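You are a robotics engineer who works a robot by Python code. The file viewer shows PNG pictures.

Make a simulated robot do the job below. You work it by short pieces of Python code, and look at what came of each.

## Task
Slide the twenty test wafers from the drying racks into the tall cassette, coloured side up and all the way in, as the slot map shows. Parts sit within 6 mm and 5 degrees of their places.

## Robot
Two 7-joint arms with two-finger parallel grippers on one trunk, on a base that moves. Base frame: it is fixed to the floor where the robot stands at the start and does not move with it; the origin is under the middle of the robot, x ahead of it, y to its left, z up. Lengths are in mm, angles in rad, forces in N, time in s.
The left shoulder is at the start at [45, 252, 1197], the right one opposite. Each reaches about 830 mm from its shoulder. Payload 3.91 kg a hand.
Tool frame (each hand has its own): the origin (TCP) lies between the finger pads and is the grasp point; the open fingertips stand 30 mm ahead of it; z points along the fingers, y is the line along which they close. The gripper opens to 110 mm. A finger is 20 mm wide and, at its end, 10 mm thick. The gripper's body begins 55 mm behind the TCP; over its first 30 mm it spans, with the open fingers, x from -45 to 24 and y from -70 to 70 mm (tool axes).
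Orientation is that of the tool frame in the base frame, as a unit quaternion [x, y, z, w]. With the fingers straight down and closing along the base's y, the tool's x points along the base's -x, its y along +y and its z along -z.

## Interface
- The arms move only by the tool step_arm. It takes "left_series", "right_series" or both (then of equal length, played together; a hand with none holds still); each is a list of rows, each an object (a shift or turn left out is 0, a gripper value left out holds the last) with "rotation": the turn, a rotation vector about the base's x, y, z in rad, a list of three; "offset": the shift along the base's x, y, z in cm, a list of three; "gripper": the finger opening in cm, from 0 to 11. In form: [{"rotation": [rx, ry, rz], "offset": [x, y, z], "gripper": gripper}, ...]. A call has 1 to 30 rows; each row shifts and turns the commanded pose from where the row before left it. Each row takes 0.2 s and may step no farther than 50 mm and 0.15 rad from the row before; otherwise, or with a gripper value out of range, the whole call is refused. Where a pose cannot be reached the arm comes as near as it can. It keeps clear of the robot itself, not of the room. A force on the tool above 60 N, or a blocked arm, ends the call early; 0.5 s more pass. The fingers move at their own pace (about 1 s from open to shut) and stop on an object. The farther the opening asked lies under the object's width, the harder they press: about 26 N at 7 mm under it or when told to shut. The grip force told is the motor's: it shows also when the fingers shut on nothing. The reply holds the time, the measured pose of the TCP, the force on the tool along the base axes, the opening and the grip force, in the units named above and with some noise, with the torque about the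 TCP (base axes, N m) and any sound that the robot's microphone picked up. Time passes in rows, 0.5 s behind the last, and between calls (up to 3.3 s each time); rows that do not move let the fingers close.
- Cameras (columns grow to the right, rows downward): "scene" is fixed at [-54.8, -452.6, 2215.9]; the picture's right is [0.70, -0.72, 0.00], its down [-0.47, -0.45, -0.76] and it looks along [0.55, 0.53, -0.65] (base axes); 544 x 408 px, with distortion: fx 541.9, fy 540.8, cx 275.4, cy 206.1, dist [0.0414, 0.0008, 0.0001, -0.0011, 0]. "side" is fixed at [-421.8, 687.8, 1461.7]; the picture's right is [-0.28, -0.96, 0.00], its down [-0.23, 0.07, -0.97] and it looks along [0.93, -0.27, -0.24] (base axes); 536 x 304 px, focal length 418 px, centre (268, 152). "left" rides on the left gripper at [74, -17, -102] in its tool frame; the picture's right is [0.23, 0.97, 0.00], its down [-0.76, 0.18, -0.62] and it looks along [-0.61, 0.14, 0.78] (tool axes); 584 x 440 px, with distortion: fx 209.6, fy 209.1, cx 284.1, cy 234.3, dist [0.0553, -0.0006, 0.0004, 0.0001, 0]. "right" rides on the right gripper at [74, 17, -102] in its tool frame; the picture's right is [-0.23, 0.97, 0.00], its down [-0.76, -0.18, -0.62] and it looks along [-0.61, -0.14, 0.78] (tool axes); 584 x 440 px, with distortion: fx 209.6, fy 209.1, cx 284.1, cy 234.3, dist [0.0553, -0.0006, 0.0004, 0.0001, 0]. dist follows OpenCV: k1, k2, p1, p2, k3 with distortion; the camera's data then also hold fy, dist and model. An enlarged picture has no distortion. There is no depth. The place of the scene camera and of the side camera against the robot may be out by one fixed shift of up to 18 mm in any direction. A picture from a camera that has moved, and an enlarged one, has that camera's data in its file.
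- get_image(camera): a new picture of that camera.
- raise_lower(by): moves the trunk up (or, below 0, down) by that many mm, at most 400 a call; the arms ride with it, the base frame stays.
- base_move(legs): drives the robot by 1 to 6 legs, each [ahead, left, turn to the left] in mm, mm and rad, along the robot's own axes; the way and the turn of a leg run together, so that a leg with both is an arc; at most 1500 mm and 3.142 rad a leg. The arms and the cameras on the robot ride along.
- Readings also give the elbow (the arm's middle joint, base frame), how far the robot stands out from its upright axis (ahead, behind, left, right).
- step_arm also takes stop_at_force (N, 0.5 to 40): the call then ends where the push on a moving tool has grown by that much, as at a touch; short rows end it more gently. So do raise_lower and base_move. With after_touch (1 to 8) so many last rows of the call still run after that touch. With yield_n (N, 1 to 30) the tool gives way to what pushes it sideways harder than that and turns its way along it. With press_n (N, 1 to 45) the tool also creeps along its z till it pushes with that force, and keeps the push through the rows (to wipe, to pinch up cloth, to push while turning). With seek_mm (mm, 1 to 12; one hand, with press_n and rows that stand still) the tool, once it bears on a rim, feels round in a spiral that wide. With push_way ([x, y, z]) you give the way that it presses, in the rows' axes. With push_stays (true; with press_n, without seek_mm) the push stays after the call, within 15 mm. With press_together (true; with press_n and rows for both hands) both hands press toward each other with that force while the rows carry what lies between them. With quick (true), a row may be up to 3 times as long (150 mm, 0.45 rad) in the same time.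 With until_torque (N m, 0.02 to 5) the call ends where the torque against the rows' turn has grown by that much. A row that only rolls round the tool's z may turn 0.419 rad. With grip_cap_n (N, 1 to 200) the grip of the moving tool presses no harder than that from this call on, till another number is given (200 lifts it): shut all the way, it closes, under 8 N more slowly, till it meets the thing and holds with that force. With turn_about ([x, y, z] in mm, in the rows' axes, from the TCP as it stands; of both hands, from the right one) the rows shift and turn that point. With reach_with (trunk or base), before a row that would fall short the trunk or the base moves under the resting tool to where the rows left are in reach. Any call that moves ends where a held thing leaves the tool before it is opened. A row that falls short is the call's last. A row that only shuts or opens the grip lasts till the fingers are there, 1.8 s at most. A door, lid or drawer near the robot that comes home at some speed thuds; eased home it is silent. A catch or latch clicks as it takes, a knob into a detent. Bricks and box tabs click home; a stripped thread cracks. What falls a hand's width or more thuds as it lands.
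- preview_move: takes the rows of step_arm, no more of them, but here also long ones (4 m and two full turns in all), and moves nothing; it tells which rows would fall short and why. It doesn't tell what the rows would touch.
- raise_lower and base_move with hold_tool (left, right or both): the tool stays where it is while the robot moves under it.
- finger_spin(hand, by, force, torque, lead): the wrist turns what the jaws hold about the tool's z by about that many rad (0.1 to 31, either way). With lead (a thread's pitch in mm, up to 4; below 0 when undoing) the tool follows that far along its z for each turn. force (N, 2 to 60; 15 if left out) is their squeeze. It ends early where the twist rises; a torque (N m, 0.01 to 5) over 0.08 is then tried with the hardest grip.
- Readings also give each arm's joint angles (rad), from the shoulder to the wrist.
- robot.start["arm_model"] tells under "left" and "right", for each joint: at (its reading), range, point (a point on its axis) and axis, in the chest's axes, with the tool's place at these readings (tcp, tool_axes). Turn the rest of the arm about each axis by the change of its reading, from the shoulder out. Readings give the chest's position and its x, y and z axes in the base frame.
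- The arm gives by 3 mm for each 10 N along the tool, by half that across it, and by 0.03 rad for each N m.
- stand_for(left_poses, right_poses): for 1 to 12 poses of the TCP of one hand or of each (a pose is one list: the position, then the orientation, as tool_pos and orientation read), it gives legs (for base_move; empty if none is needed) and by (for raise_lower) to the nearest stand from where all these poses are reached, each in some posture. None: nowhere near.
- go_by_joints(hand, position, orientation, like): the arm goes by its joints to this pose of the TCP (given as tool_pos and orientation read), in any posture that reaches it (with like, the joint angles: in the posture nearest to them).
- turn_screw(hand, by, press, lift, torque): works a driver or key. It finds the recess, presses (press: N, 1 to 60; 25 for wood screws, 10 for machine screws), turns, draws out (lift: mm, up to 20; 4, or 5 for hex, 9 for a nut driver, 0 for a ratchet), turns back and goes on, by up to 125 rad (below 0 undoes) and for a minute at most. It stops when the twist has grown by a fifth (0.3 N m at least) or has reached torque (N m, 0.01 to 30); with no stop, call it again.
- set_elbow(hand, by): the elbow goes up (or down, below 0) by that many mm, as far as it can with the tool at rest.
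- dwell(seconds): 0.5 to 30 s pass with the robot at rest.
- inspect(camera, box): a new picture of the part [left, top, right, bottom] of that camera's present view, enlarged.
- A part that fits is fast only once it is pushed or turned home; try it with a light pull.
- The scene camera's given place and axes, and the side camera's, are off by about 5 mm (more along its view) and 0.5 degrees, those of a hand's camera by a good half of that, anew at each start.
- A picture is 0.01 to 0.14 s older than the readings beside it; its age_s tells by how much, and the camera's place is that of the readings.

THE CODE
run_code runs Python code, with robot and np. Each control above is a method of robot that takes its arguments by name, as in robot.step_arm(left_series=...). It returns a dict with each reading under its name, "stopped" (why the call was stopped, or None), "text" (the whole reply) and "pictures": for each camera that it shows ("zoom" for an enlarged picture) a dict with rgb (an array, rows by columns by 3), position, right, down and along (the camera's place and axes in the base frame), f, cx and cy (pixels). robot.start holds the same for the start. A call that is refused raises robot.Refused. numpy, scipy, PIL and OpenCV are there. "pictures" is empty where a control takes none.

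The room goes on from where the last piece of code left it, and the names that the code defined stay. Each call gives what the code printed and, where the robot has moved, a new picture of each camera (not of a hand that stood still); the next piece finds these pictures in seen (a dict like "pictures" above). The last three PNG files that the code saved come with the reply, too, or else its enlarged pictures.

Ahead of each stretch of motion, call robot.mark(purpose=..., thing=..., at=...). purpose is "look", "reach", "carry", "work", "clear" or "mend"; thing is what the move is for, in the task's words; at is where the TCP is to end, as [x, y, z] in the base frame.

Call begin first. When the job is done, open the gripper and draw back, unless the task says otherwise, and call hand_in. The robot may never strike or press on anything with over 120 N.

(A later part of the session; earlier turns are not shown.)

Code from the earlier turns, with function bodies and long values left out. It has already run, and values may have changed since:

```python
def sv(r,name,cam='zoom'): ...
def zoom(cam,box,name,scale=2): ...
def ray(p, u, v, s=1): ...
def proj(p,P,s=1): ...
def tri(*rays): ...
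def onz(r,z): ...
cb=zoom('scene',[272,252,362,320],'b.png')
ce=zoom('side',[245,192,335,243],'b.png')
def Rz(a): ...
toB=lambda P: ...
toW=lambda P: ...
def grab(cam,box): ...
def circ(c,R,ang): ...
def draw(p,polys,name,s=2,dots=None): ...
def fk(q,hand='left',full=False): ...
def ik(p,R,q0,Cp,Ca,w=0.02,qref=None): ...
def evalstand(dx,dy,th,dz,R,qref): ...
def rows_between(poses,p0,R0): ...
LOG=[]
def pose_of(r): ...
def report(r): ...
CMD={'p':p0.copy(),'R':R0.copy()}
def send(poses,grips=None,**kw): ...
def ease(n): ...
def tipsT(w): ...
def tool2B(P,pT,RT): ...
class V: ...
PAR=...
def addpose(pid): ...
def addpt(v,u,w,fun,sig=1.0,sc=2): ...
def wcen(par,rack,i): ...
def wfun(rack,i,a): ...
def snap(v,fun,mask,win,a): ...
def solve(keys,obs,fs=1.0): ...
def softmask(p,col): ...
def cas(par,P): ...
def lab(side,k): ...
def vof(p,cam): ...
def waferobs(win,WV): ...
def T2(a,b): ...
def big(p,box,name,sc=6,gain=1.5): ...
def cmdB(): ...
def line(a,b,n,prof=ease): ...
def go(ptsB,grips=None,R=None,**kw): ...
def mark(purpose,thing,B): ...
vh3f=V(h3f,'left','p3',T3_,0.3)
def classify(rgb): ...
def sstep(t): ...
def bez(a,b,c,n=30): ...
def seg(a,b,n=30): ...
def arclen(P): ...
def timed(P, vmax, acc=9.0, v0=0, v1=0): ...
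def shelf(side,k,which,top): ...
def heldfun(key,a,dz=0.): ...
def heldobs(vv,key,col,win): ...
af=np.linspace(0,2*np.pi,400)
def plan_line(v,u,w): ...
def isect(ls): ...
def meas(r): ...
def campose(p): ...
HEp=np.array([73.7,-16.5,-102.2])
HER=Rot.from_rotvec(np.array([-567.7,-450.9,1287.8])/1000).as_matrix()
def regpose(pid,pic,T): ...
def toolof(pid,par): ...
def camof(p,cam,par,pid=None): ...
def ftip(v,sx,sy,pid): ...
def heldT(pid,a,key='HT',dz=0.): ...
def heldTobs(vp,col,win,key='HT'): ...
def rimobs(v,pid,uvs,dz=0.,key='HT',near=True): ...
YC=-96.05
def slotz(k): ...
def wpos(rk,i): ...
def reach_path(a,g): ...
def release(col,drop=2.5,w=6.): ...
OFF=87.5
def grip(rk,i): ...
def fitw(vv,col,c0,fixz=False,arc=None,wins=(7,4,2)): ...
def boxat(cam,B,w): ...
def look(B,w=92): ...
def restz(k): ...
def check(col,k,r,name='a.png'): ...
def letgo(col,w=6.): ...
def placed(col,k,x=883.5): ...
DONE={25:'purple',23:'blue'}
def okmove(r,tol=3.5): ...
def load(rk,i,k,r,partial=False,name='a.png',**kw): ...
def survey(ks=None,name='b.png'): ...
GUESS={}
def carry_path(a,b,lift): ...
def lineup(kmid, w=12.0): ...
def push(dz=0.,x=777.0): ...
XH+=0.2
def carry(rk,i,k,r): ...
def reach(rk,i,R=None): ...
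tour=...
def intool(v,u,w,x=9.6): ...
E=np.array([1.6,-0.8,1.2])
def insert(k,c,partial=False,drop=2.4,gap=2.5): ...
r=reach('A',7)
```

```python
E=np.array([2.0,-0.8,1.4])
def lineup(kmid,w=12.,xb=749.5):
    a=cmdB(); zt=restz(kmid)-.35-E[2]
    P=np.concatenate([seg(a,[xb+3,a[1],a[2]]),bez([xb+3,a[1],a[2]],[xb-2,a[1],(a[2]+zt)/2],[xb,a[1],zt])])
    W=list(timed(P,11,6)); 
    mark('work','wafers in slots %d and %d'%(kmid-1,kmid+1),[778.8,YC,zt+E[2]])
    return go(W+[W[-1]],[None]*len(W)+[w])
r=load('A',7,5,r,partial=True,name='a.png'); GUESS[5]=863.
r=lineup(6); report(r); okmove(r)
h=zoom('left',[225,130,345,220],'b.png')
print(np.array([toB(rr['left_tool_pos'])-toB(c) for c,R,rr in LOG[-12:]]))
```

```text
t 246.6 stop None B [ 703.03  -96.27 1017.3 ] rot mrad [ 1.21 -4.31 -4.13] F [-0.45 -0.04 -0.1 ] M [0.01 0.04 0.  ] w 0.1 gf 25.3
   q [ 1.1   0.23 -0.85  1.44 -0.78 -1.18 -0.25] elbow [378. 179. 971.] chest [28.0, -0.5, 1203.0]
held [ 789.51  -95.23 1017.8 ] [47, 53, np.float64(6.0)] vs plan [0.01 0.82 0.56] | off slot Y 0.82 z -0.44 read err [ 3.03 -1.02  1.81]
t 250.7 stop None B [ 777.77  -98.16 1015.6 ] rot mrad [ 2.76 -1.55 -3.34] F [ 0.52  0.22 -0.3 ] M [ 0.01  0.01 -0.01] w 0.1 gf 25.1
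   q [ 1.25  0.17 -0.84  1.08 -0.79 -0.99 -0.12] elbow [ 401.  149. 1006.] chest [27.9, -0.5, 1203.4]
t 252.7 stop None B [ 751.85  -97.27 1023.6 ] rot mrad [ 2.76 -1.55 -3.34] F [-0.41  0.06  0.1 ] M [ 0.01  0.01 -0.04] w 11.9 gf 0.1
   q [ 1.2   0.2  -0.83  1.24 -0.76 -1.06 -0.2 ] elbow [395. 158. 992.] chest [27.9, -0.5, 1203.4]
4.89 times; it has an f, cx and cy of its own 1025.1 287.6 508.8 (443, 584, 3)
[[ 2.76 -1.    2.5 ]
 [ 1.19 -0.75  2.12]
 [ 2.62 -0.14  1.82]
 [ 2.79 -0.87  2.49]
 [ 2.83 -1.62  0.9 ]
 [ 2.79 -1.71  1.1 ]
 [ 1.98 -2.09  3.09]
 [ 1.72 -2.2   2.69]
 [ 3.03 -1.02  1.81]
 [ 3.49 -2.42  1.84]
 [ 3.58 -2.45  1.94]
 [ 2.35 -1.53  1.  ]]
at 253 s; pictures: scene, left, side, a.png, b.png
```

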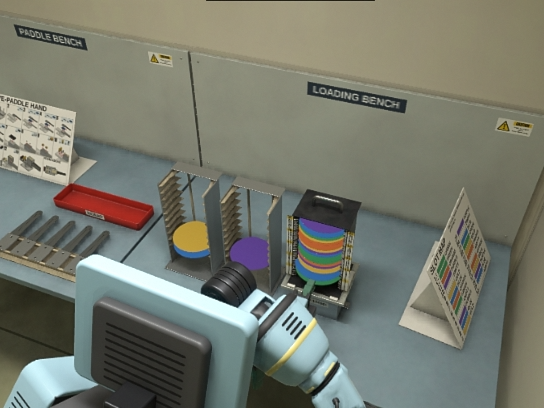

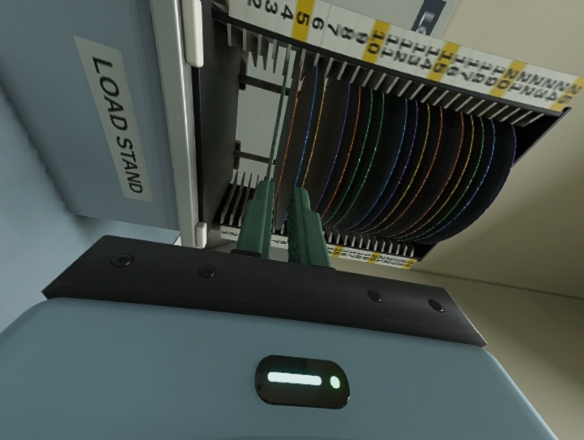

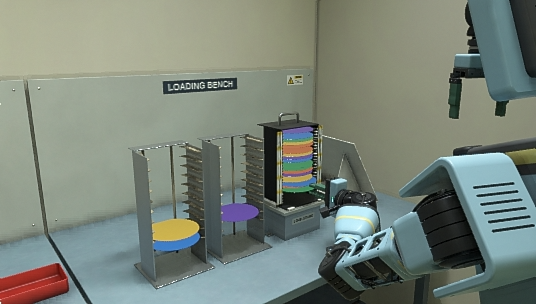

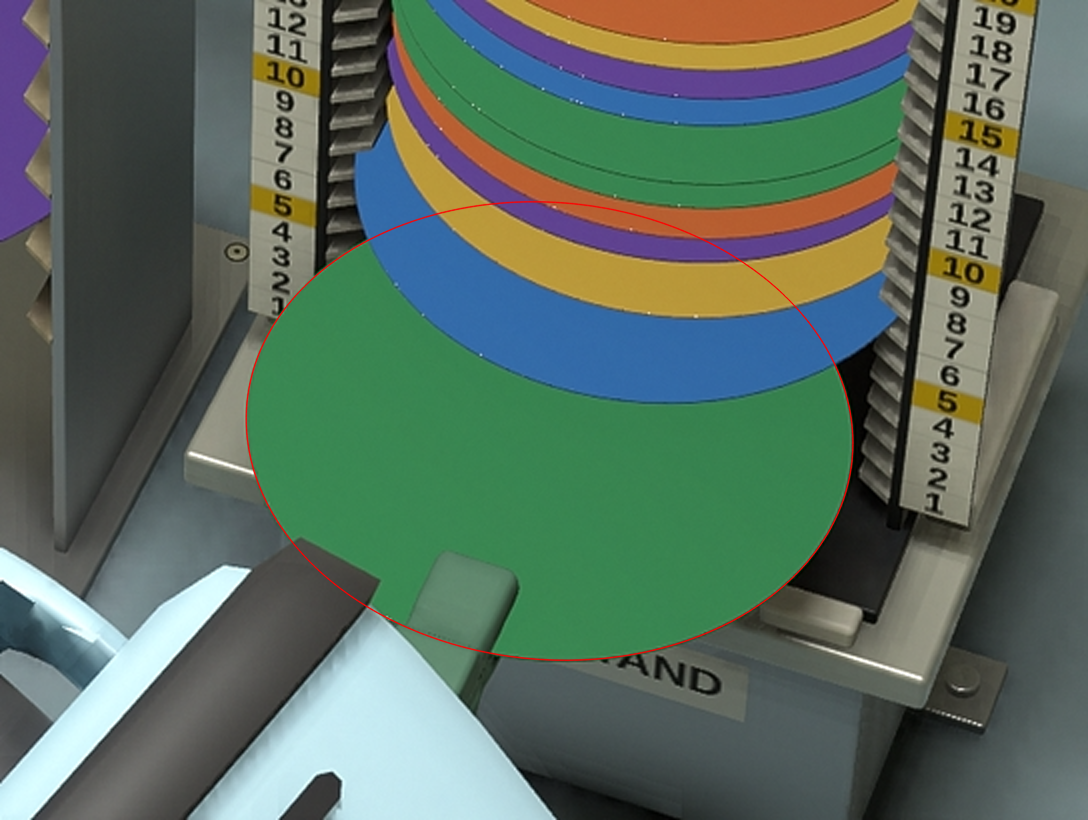

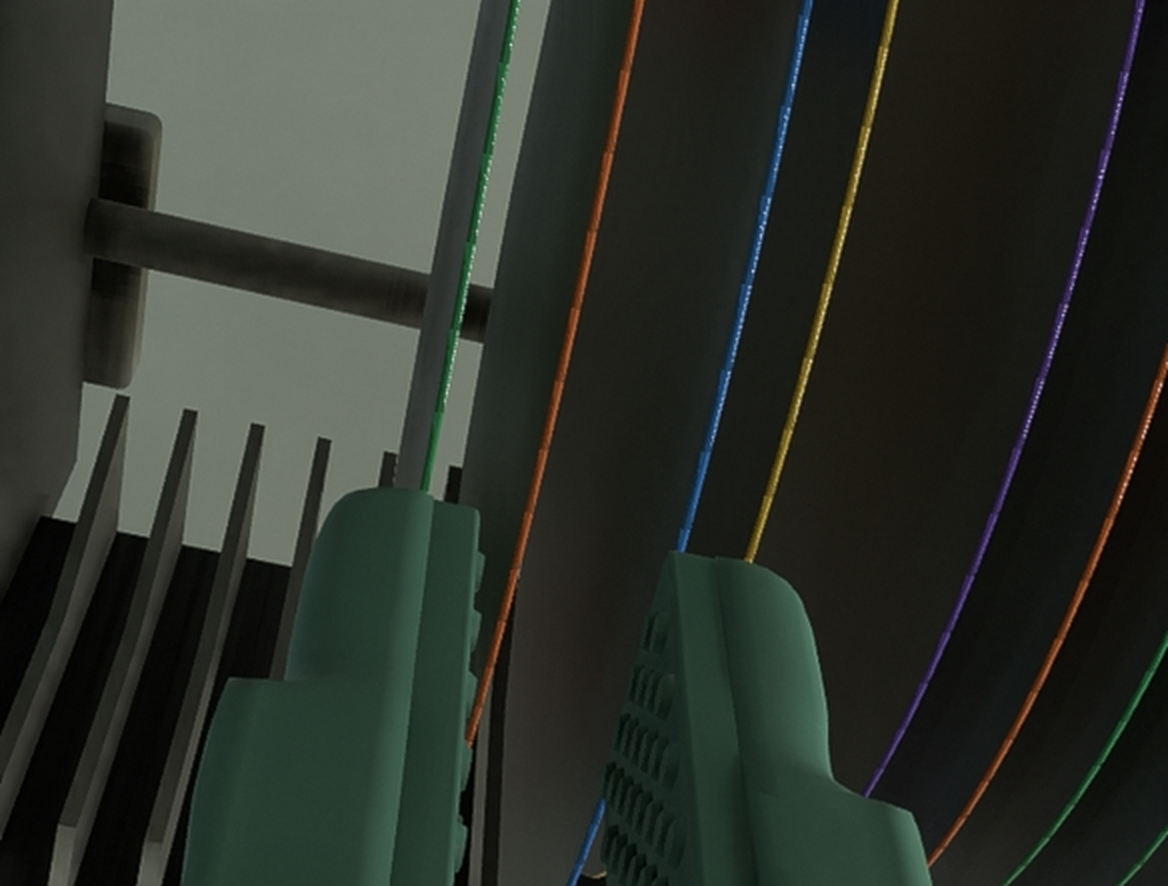

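```python
r=push(-0.6,775.4); report(r); okmove(r)
r=reach('A',9); report(r); okmove(r)
survey([10,8,7,6,5]); h=zoom('left',[200,30,380,230],'c.png')
```

```text
t 254.8 stop None B [ 777.9   -95.95 1025.  ] rot mrad [ 2.76 -1.55 -3.34] F [-0.09  0.04  0.2 ] M [0.04 0.02 0.03] w 11.9 gf 0.5
   q [ 1.25  0.18 -0.83  1.1  -0.77 -0.99 -0.15] elbow [ 403.  153. 1009.] chest [27.7, -0.5, 1203.4]
t 258.8 stop None B [794.64 342.81 941.6 ] rot mrad [-3.13 -0.41 -1.37] F [0.09 0.5  0.4 ] M [-0.   -0.01  0.01] w 14.0 gf 0.1
   q [ 0.71  1.   -0.52  1.28 -0.99 -0.46  0.54] elbow [ 320.  435. 1023.] chest [27.9, -0.5, 1203.2]
10 purple [0.01 0.31] [46, np.float64(1.0)]
8 gold [-0.64 -0.36] [46, np.float64(1.1)]
7 blue [-0.76 -1.07] [46, np.float64(1.3)]
6 orange [-0.46  1.15] [46, np.float64(1.0)]
5 green [-0.87 -1.  ] [46, np.float64(0.8)]
2.31 times; it has an f, cx and cy of its own 484.9 278.7 452.6 (443, 584, 3)
at 259 s; pictures: scene, left, side, b.png, c.png
```

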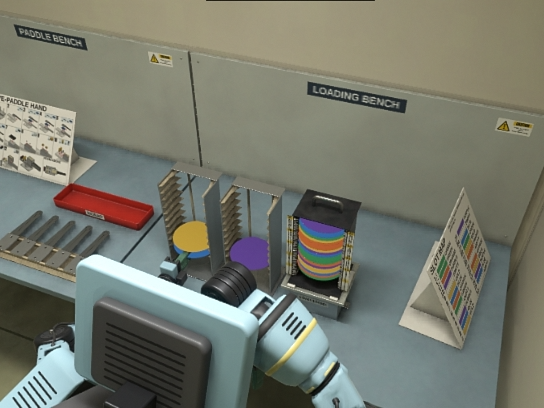

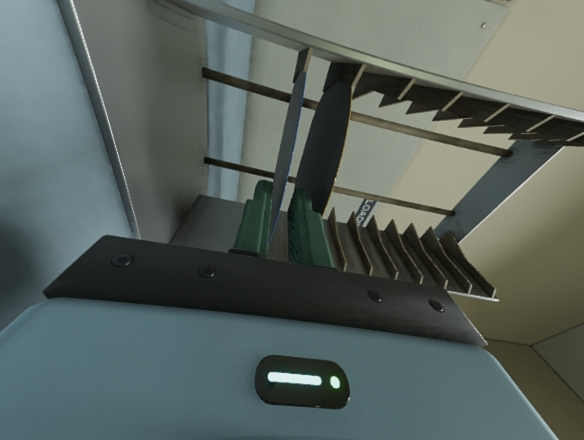

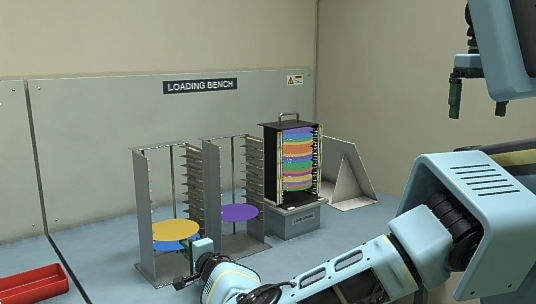

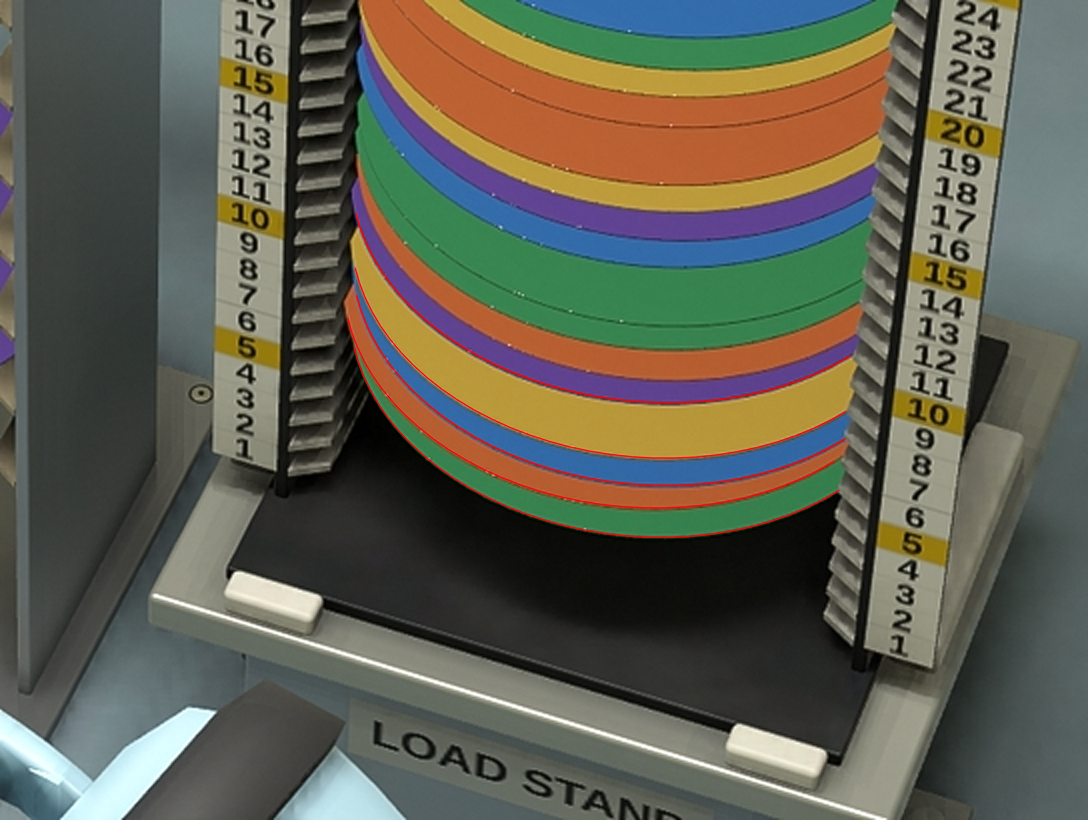

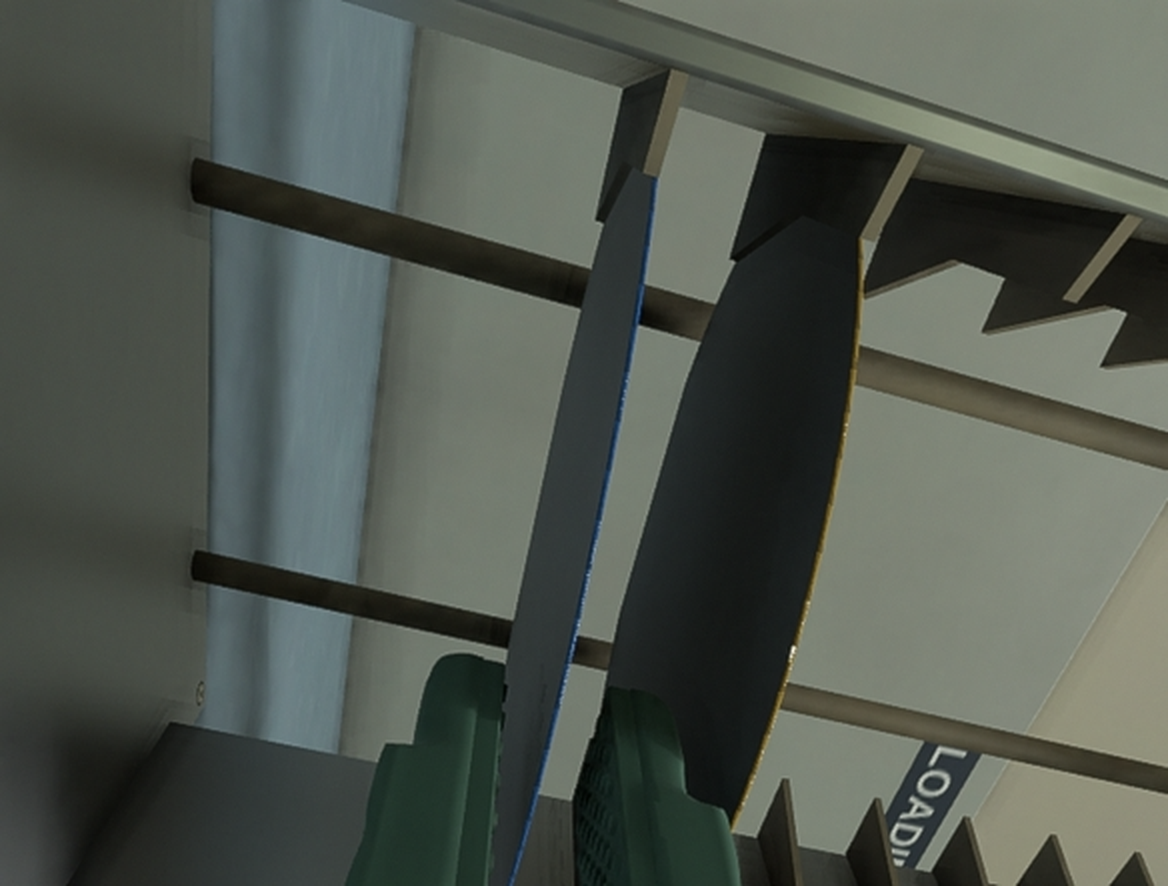

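```python
E=np.array([2.4,-1.0,1.5])
r=load('A',9,2,r,name='a.png')
r=reach('B',8); report(r); okmove(r)
survey([6,5,2])
r=load('B',8,3,r,partial=True,name='c.png'); GUESS[3]=863.
r=reach('A',8); report(r); okmove(r)
survey([6,5,3]);
```

```text
t 264.5 stop None B [701.56 -96.43 988.7 ] rot mrad [-0.76 -3.93  1.76] F [-0.15  1.24 -1.1 ] M [-0.01  0.    0.02] w 0.0 gf 24.5
   q [ 1.05  0.2  -0.83  1.38 -0.86 -1.14 -0.19] elbow [363. 172. 956.] chest [28.0, -0.5, 1203.3]
held [787.31 -94.59 989.4 ] [53, 63, np.float64(7.1)] vs plan [-2.19  1.46  0.68] | off slot Y 1.46 z -0.32 read err [ 1.96 -1.38  1.83]
t 269.3 stop None B [798.16 -97.27 987.6 ] rot mrad [-0.76 -3.93  1.76] F [ 0.45  0.58 -0.4 ] M [-0.02  0.01 -0.02] w 0.0 gf 25.0
   q [ 1.27  0.11 -0.81  0.87 -0.91 -0.88  0.01] elbow [ 401.  127. 1011.] chest [28.0, -0.5, 1203.3]
t 273.3 stop None B [793.47 133.37 969.1 ] rot mrad [-1.17 -0.79 -1.  ] F [ 0.28  0.43 -0.7 ] M [-0.02 -0.01  0.03] w 14.1 gf 0.0
   q [ 0.93  0.66 -0.65  1.41 -0.71 -0.76 -0.03] elbow [365. 333. 982.] chest [28.0, -0.5, 1203.2]
6 orange [-0.49  1.14] [46, np.float64(1.0)]
5 green [-0.54 -1.05] [46, np.float64(0.9)]
2 blue [-1.   -0.35] [46, np.float64(0.8)]
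t 277.9 stop None B [ 703.49  -96.99 1000.6 ] rot mrad [-1.17 -0.79 -1.  ] F [ 0.39 -0.37 -0.2 ] M [-0.01  0.04 -0.01] w 0.0 gf 25.3
   q [ 1.06  0.2  -0.82  1.4  -0.84 -1.15 -0.22] elbow [368. 175. 963.] chest [28.1, -0.5, 1203.2]
held [790.89 -97.27 999.76] [51, 58, np.float64(11.5)] vs plan [ 1.39 -1.22  1.53] | off slot Y -1.22 z 0.53 read err [ 3.89 -1.94  4.22]
t 281.8 stop None B [777.38 -97.25 995.1 ] rot mrad [-0.79  1.17 -1.37] F [-0.91 -0.39  0.2 ] M [-0.02  0.03 -0.01] w 0.0 gf 25.0
   q [ 1.21  0.14 -0.8   1.04 -0.86 -0.95 -0.09] elbow [393. 142. 997.] chest [28.1, -0.5, 1203.2]
t 286.3 stop None B [794.3  341.98 969.1 ] rot mrad [-1.59  2.34  1.76] F [-0.46 -0.35 -0.3 ] M [-0.02 -0.02  0.01] w 14.2 gf 0.0
   q [ 0.68  1.01 -0.44  1.36 -0.82 -0.44  0.35] elbow [ 318.  441. 1032.] chest [25.9, -0.3, 1203.1]
6 orange [-0.49  1.18] [46, np.float64(1.1)]
5 green [-0.61 -1.1 ] [46, np.float64(0.9)]
3 purple [-20.3   -0.78] [46, np.float64(0.6)]
at 286 s; pictures: scene, left, side, a.png, c.png, b.png
```

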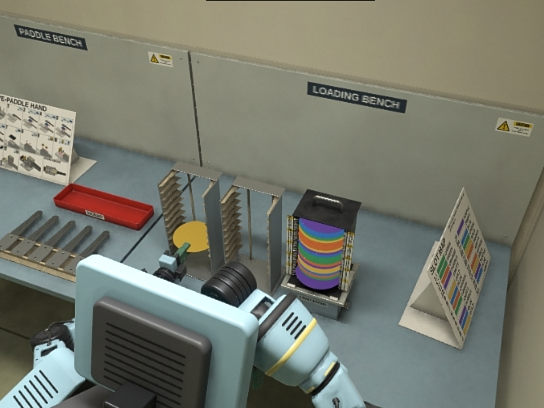

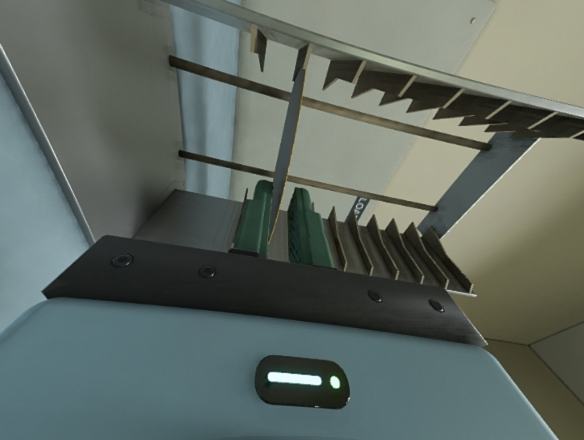

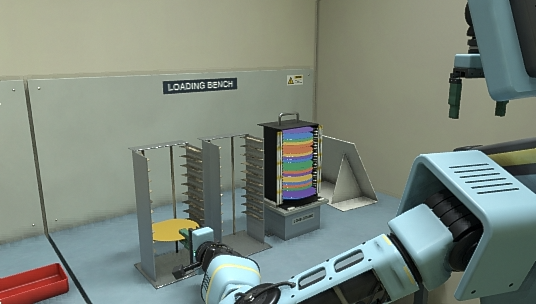

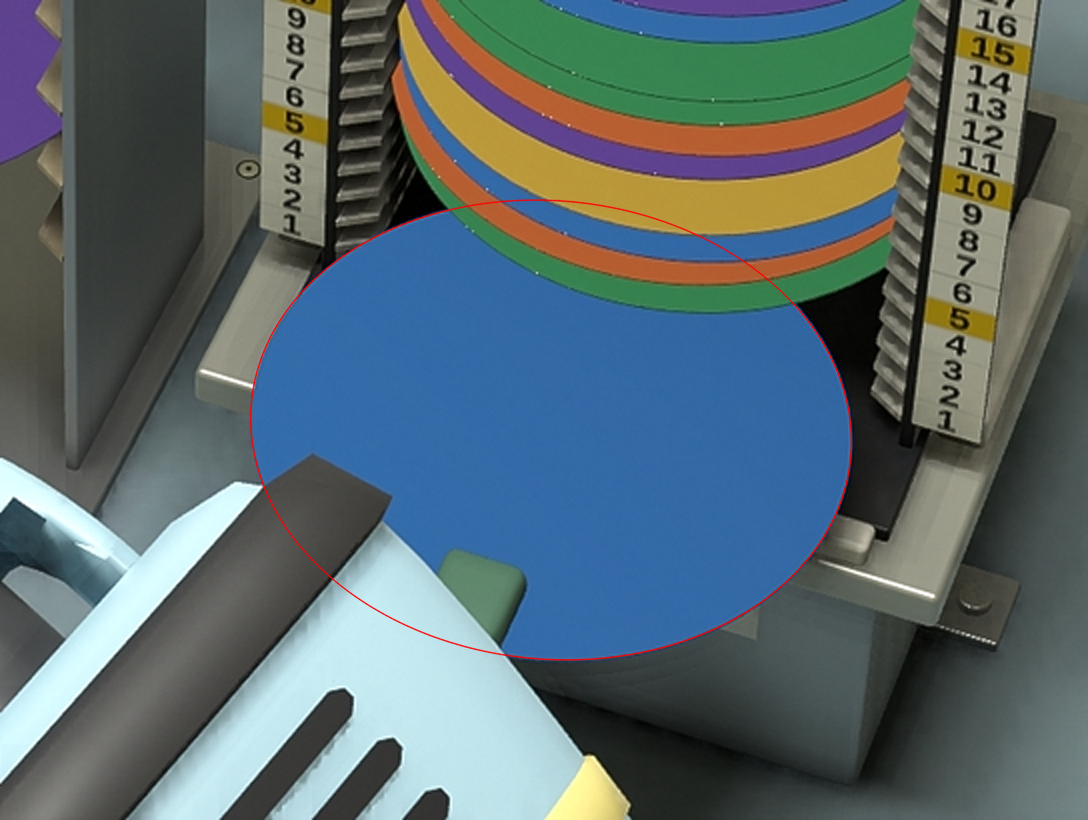

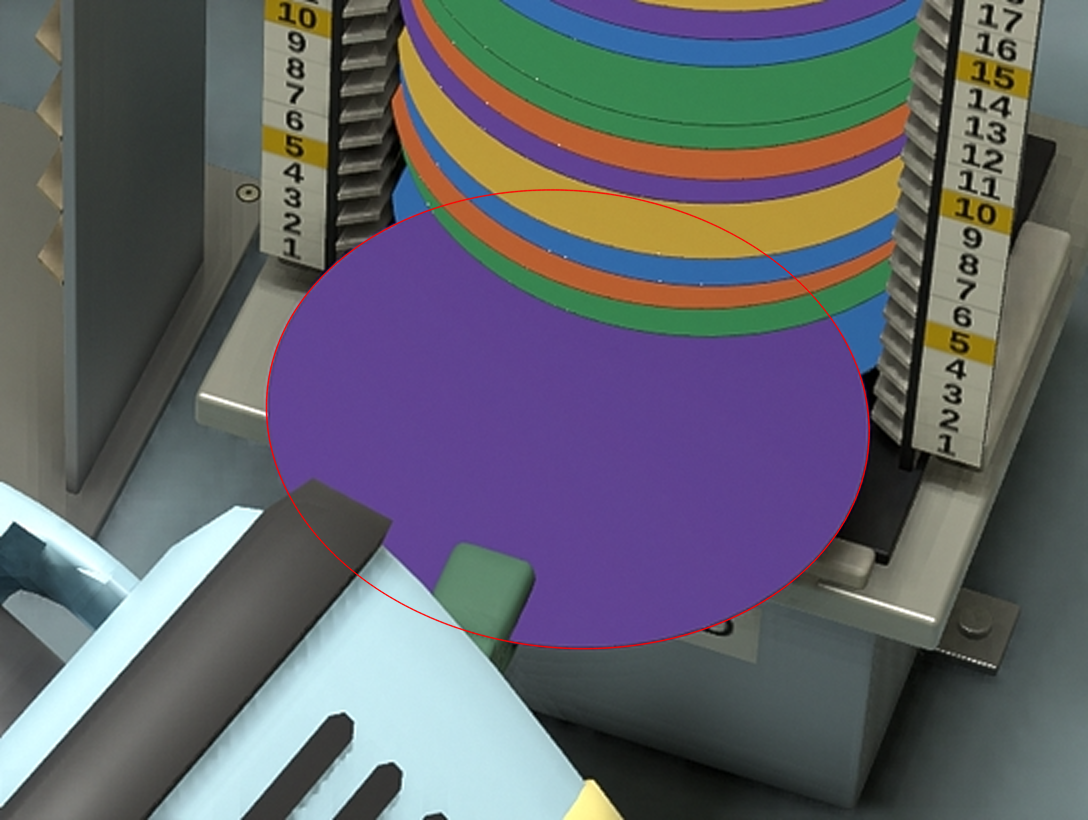

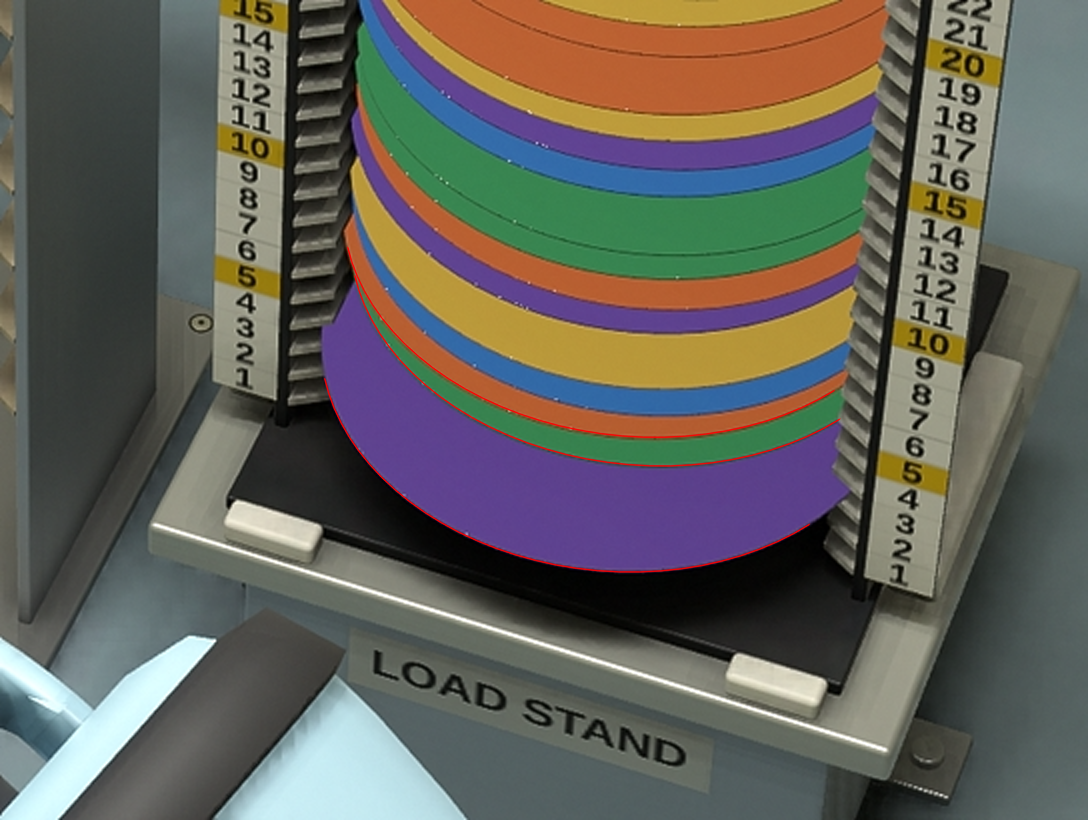

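```python
r=load('A',8,1,r,partial=True,name='a.png',gap=6.0,drop=2.3); GUESS[1]=860.
h=zoom('left',[205,100,345,220],'c.png')
r=lineup(2,xb=745.5); report(r); okmove(r)
h=zoom('left',[225,130,345,220],'b.png')
print(np.array([toB(rr['left_tool_pos'])-toB(c) for c,R,rr in LOG[-5:]]))
```

```text
t 292.0 stop None B [ 704.42 -100.05  980.  ] rot mrad [-3.55  2.72 -0.2 ] F [-0.09  0.04 -0.4 ] M [-0.01  0.03 -0.01] w 0.0 gf 24.9
   q [ 1.04  0.18 -0.81  1.34 -0.89 -1.11 -0.18] elbow [359. 166. 957.] chest [25.9, -0.3, 1203.1]
clock: 292.0
left_tool_pos: [691.2, 168.7, 980.0]
left_orientation: [0.396, 0.587, 0.584, 0.397]
left_force: [-0.1, 0.0, -0.4]
left_moment: [-0.02, 0.02, -0.01]
left_gripper_width: 0.0
left_grip_force: 24.9
left_joint angles: [1.038, 0.18, -0.81, 1.34, -0.89, -1.108, -0.176]
left_elbow: [272.0, 287.6, 957.4]
right_tool_pos: [299.0, 7.5, 1347.6]
right_orientation: [0.0, 1.0, 0.0, -0.001]
right_force: [0.1, 0.2, 0.0]
right_moment: [0.02, 0.01, -0.02]
right_gripper_width: 110.1
right_grip_force: 0.0
right_joint angles: [2.498, 0.119, -1.122, 1.564, -0.932, 2.011, -1.414]
right_elbow: [316.4, -263.2, 1392.9]
left joints allow a turn about the tool's z of: [3.84, -3.316]
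trunk travel left (down, up): [-454.0, 60.0]
robot x, y, heading: [-6.1, 1.9, 0.001]
stands out: [722.0, 280.0, 368.0, 333.0]
chest position: [25.9, -0.3, 1203.1]
chest axes: [[0.9403, 0.0, -0.3403], [0.0, 1.0, 0.0], [0.3403, 0.0, 0.9403]]
Traceback (most recent call last):
  File "code52", line 1, in <module>
    r=load('A',8,1,r,partial=True,name='a.png',gap=6.0,drop=2.3); GUESS[1]=860.
  File "code34", line 13, in load
    r=carry(rk,i,k,r); report(r); okmove(r)
                                  ~~~~~~^^^
  File "code34", line 6, in okmove
    print(r['text']); raise RuntimeError('unexpected')
                      ^^^^^^^^^^^^^^^^^^^^^^^^^^^^^^^^
RuntimeError: unexpected
at 292 s; pictures: scene, left, side
```

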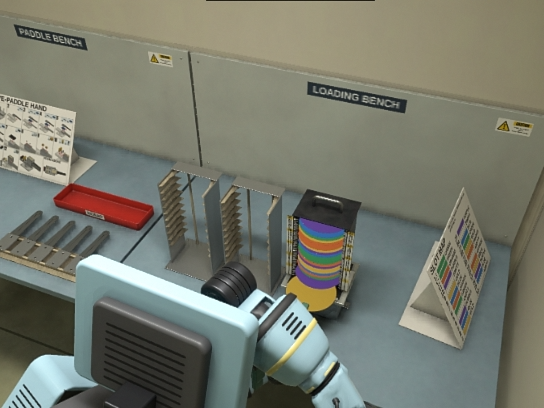

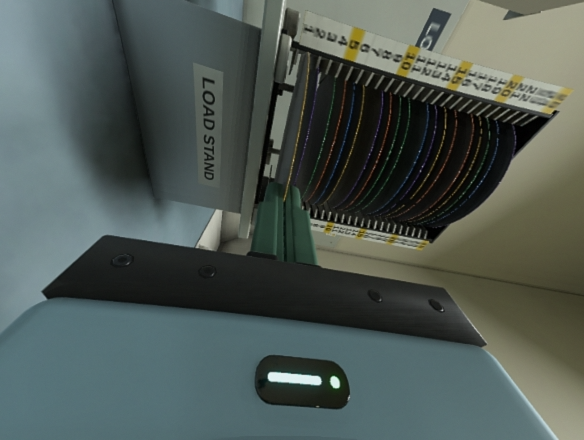

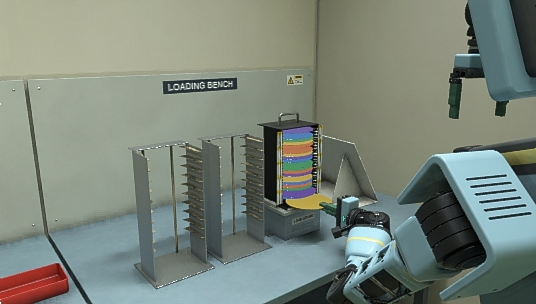

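```python
c,vv=check('gold',1,r,'a.png'); vv[1].draw([heldfun('H',af)(PAR)],'b.png'); h=zoom('left',[230,25,350,205],'c.png')
o,A=campose(h); Rc=A@HER.T; print('TCP from camera pose',toB(o-Rc@HEp),'cmd',cmdB())
```

```text
held [789.84 -95.8  979.1 ] [42, 52, np.float64(3.7)] vs plan [ 0.34  0.25 -0.11] | off slot Y 0.25 z -1.11 read err [ 94.7  437.03  -8.27]
2.59 times; it has an f, cx and cy of its own 543.1 276.8 518.3 (443, 584, 3)
TCP from camera pose [ 705.28 -100.11  978.8 ] cmd [699.6  -95.05 977.37]
at 292 s; pictures: a.png, b.png, c.png
```

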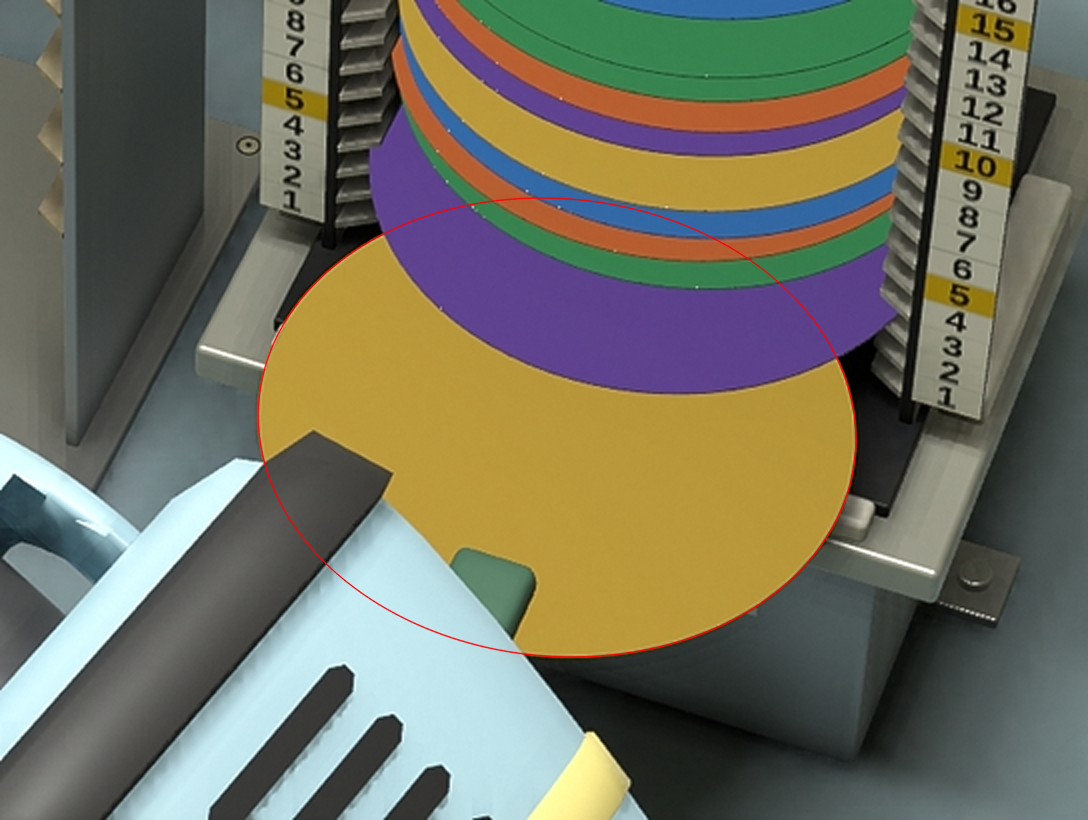

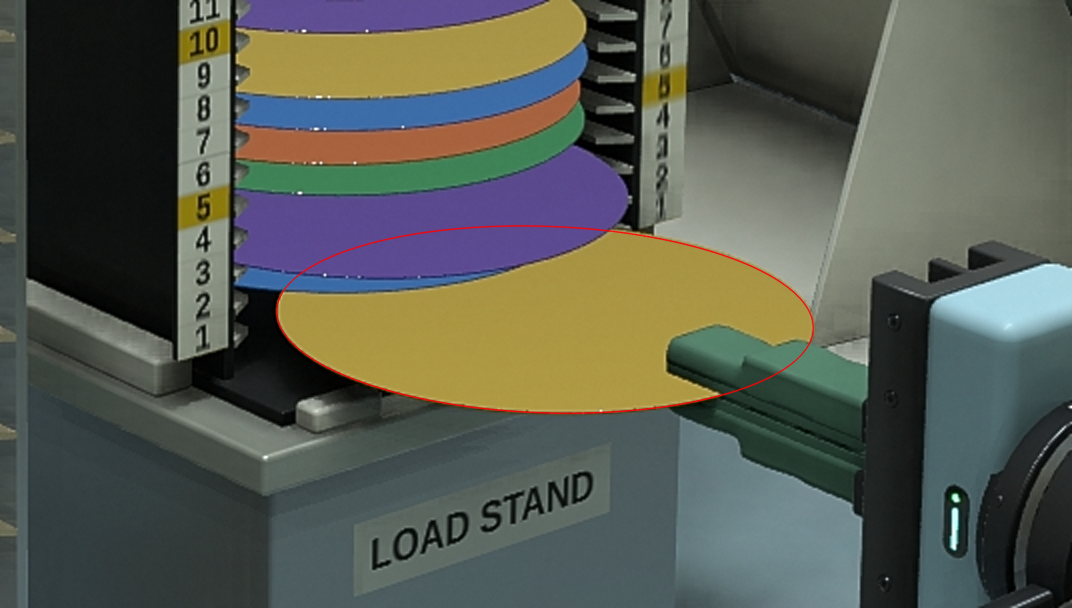

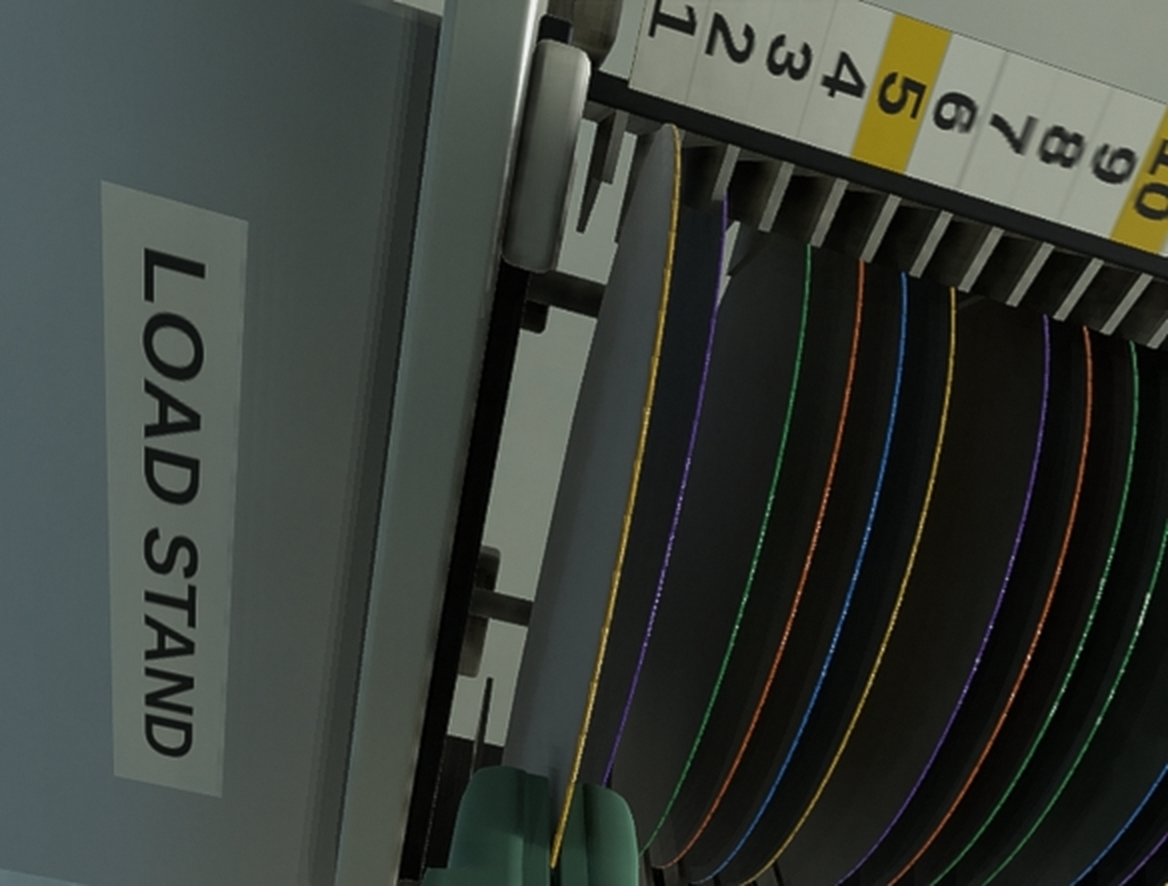

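```python
a=cmdB(); x=np.linspace(0,27,100)
P=a+np.c_[x,-1.0*sstep(x/15),0.9*sstep(x/8)]
r=go(timed(P,4.95,2.0),stop_at_force=4); report(r); print(r['stopped'],meas(r)-cmdB())
c0=c+[26,0,1]; vv=look(c0); c,info=fitw(vv,'gold',c0); print(c,info,c[1]-YC,c[2]-.35-slotz(1)); vv[0].draw([heldfun('H',af)(PAR)],'a.png')
h=zoom('left',[230,25,350,205],'c.png')
o,A=campose(h); Rc=A@HER.T; print('TCP from camera pose',toB(o-Rc@HEp),'cmd',cmdB())
```

```text
t 294.0 stop None B [731.47 -98.38 981.4 ] rot mrad [-1.59  2.34  1.76] F [ 0.54  0.   -0.6 ] M [0.   0.03 0.  ] w 0.0 gf 24.6
   q [ 1.09  0.16 -0.8   1.23 -0.89 -1.05 -0.14] elbow [370. 159. 971.] chest [25.9, -0.3, 1203.1]
None [ 4.87 -2.33  3.13]
[815.81 -95.89 980.31] [40, 39, np.float64(4.3)] 0.15807347890786616 0.09557285410448912
2.59 times; it has an f, cx and cy of its own 543.1 276.8 518.3 (443, 584, 3)
TCP from camera pose [730.71 -99.06 981.16] cmd [726.6  -96.05 978.27]
at 294 s; pictures: scene, left, side, a.png, c.png
```

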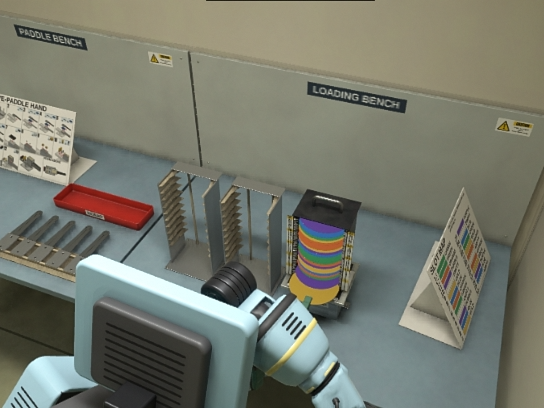

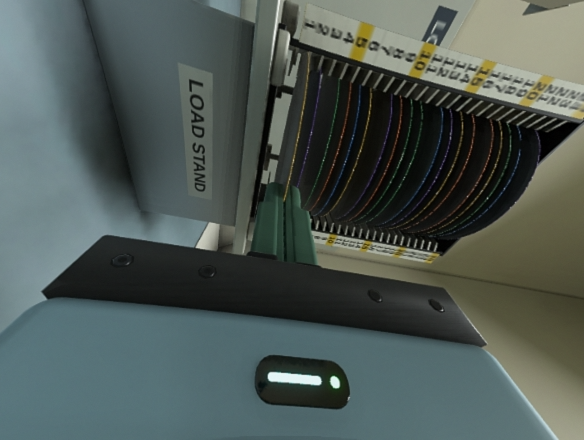

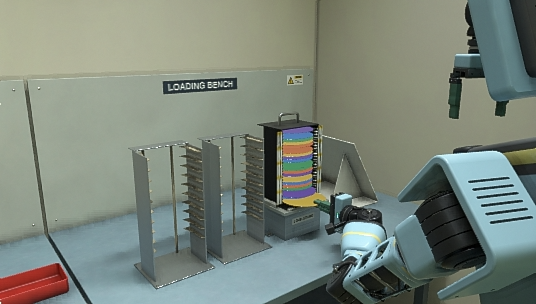

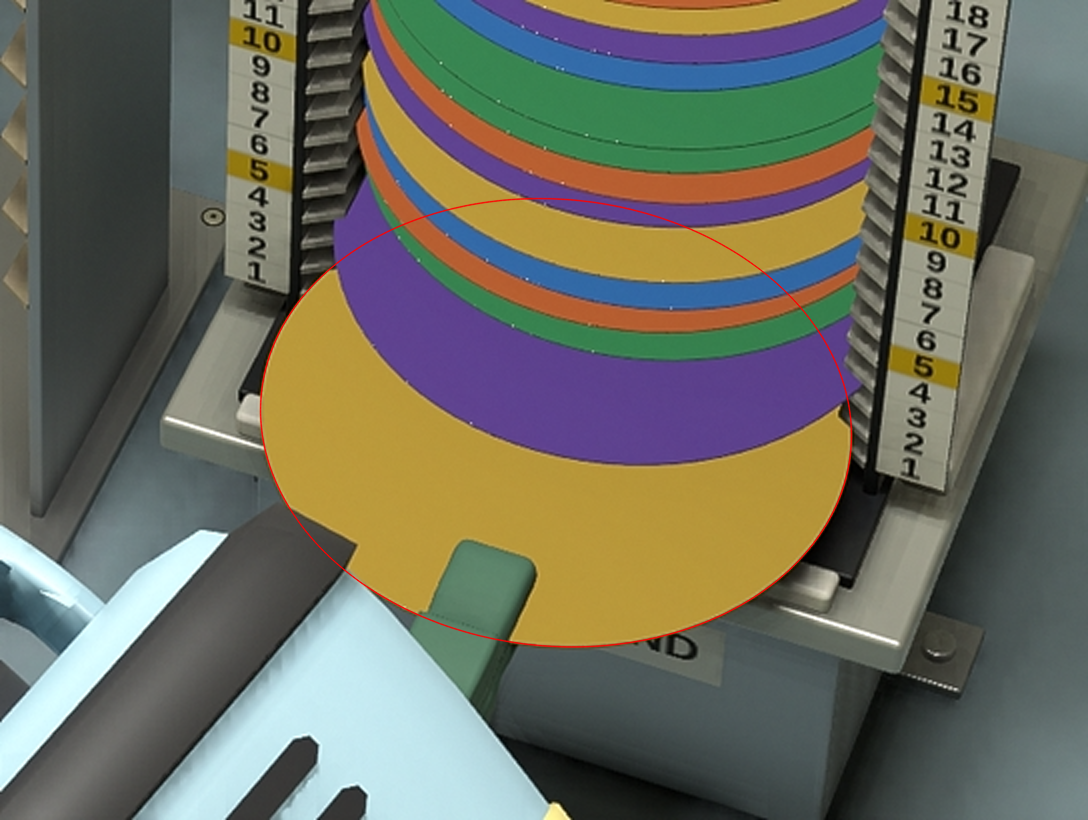

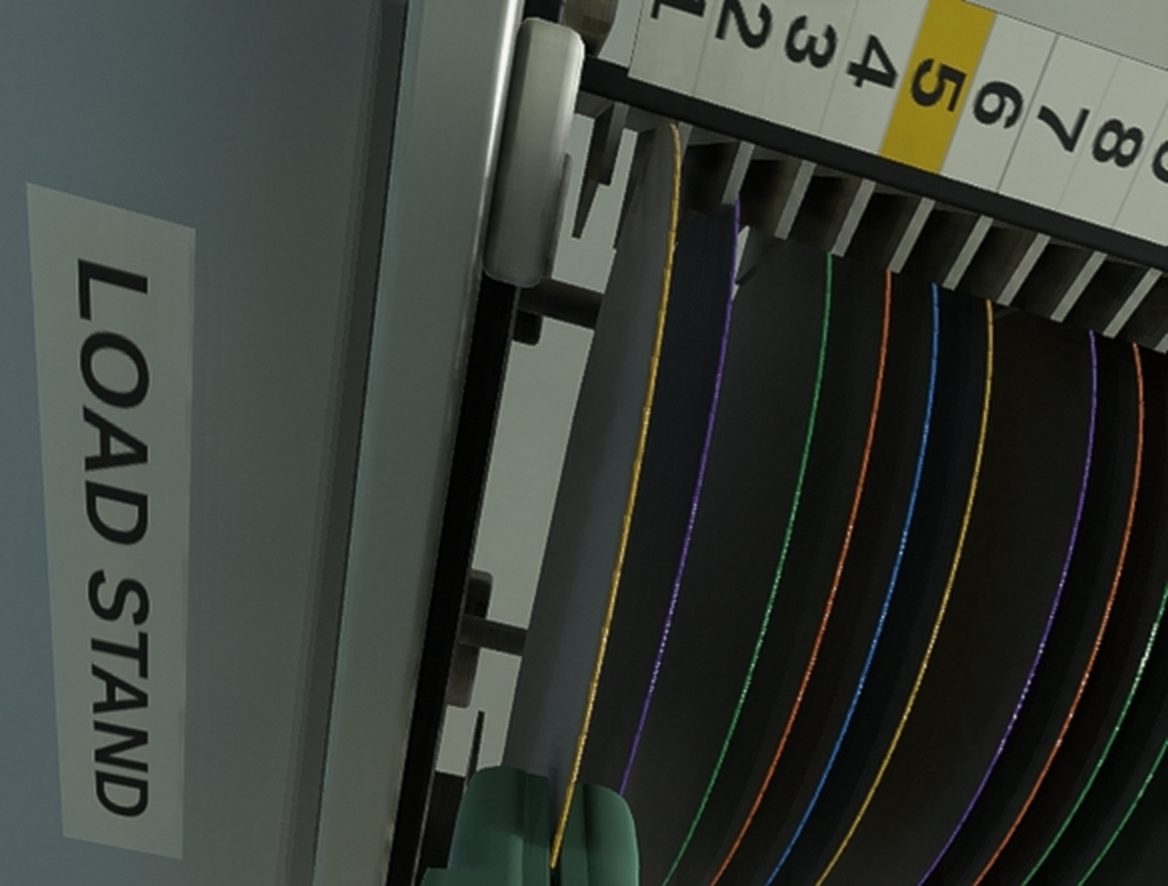

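```python
a=cmdB(); dx=42.7; x=np.linspace(0,dx,100)
P=a+np.c_[x,-0.4*sstep(x/15),-2.4*sstep((x-dx+16)/16)]
r=go(timed(P,4.95,2.0),stop_at_force=4); report(r); print(meas(r)-cmdB()); assert not r['stopped']
r=letgo('gold'); report(r); DONE[1]='gold'; GUESS[1]=858.
E=np.array([4.0,-2.5,2.3])
a=cmdB(); zt=restz(2)-.35-E[2]; xb=743.5
P=np.concatenate([seg(a,[xb+3,a[1],a[2]]),bez([xb+3,a[1],a[2]],[xb-2,a[1]+1.5,(a[2]+zt)/2],[xb,a[1]+2.5,zt])])
W=list(timed(P,11,6)); mark('work','wafers in slots 1 and 3',[778.8,YC,zt+E[2]])
r=go(W+[W[-1]],[None]*len(W)+[12.]); report(r); print(meas(r)-cmdB())
h=zoom('left',[225,130,345,220],'b.png')
o,A=campose(h); Rc=A@HER.T; print('TCP from camera pose',toB(o-Rc@HEp),'cmd',cmdB())
vv=look([800,YC,slotz(2)],80); vv[1].draw([],'c.png')
```

```text
t 296.9 stop None B [772.33 -98.03 978.  ] rot mrad [-3.55  2.72 -0.2 ] F [-0.37  0.15 -0.3 ] M [0.03 0.01 0.02] w 0.0 gf 25.5
   q [ 1.19  0.12 -0.79  1.   -0.91 -0.94 -0.04] elbow [386. 139. 991.] chest [25.9, -0.3, 1203.1]
[ 3.03 -1.58  2.13]
t 297.5 stop None B [772.5  -97.88 978.2 ] rot mrad [-3.55  2.72 -0.2 ] F [-0.56  0.76  0.1 ] M [-0.01  0.    0.02] w 6.0 gf 0.0
   q [ 1.19  0.13 -0.79  1.   -0.91 -0.94 -0.04] elbow [386. 139. 991.] chest [25.9, -0.3, 1203.1]
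t 299.0 stop None B [746.96 -95.74 986.5 ] rot mrad [ 3.17 -4.68 -2.17] F [ 0.13 -0.48  1.3 ] M [ 0.01 -0.    0.01] w 12.1 gf 0.1
   q [ 1.12  0.16 -0.78  1.18 -0.89 -1.01 -0.13] elbow [380. 154. 975.] chest [25.9, -0.3, 1203.1]
[ 3.46 -1.79  2.83]
4.89 times; it has an f, cx and cy of its own 1025.1 287.6 508.8 (443, 584, 3)
TCP from camera pose [747.49 -96.86 984.99] cmd [743.5  -93.95 983.67]
at 299 s; pictures: scene, left, side, b.png, c.png
```

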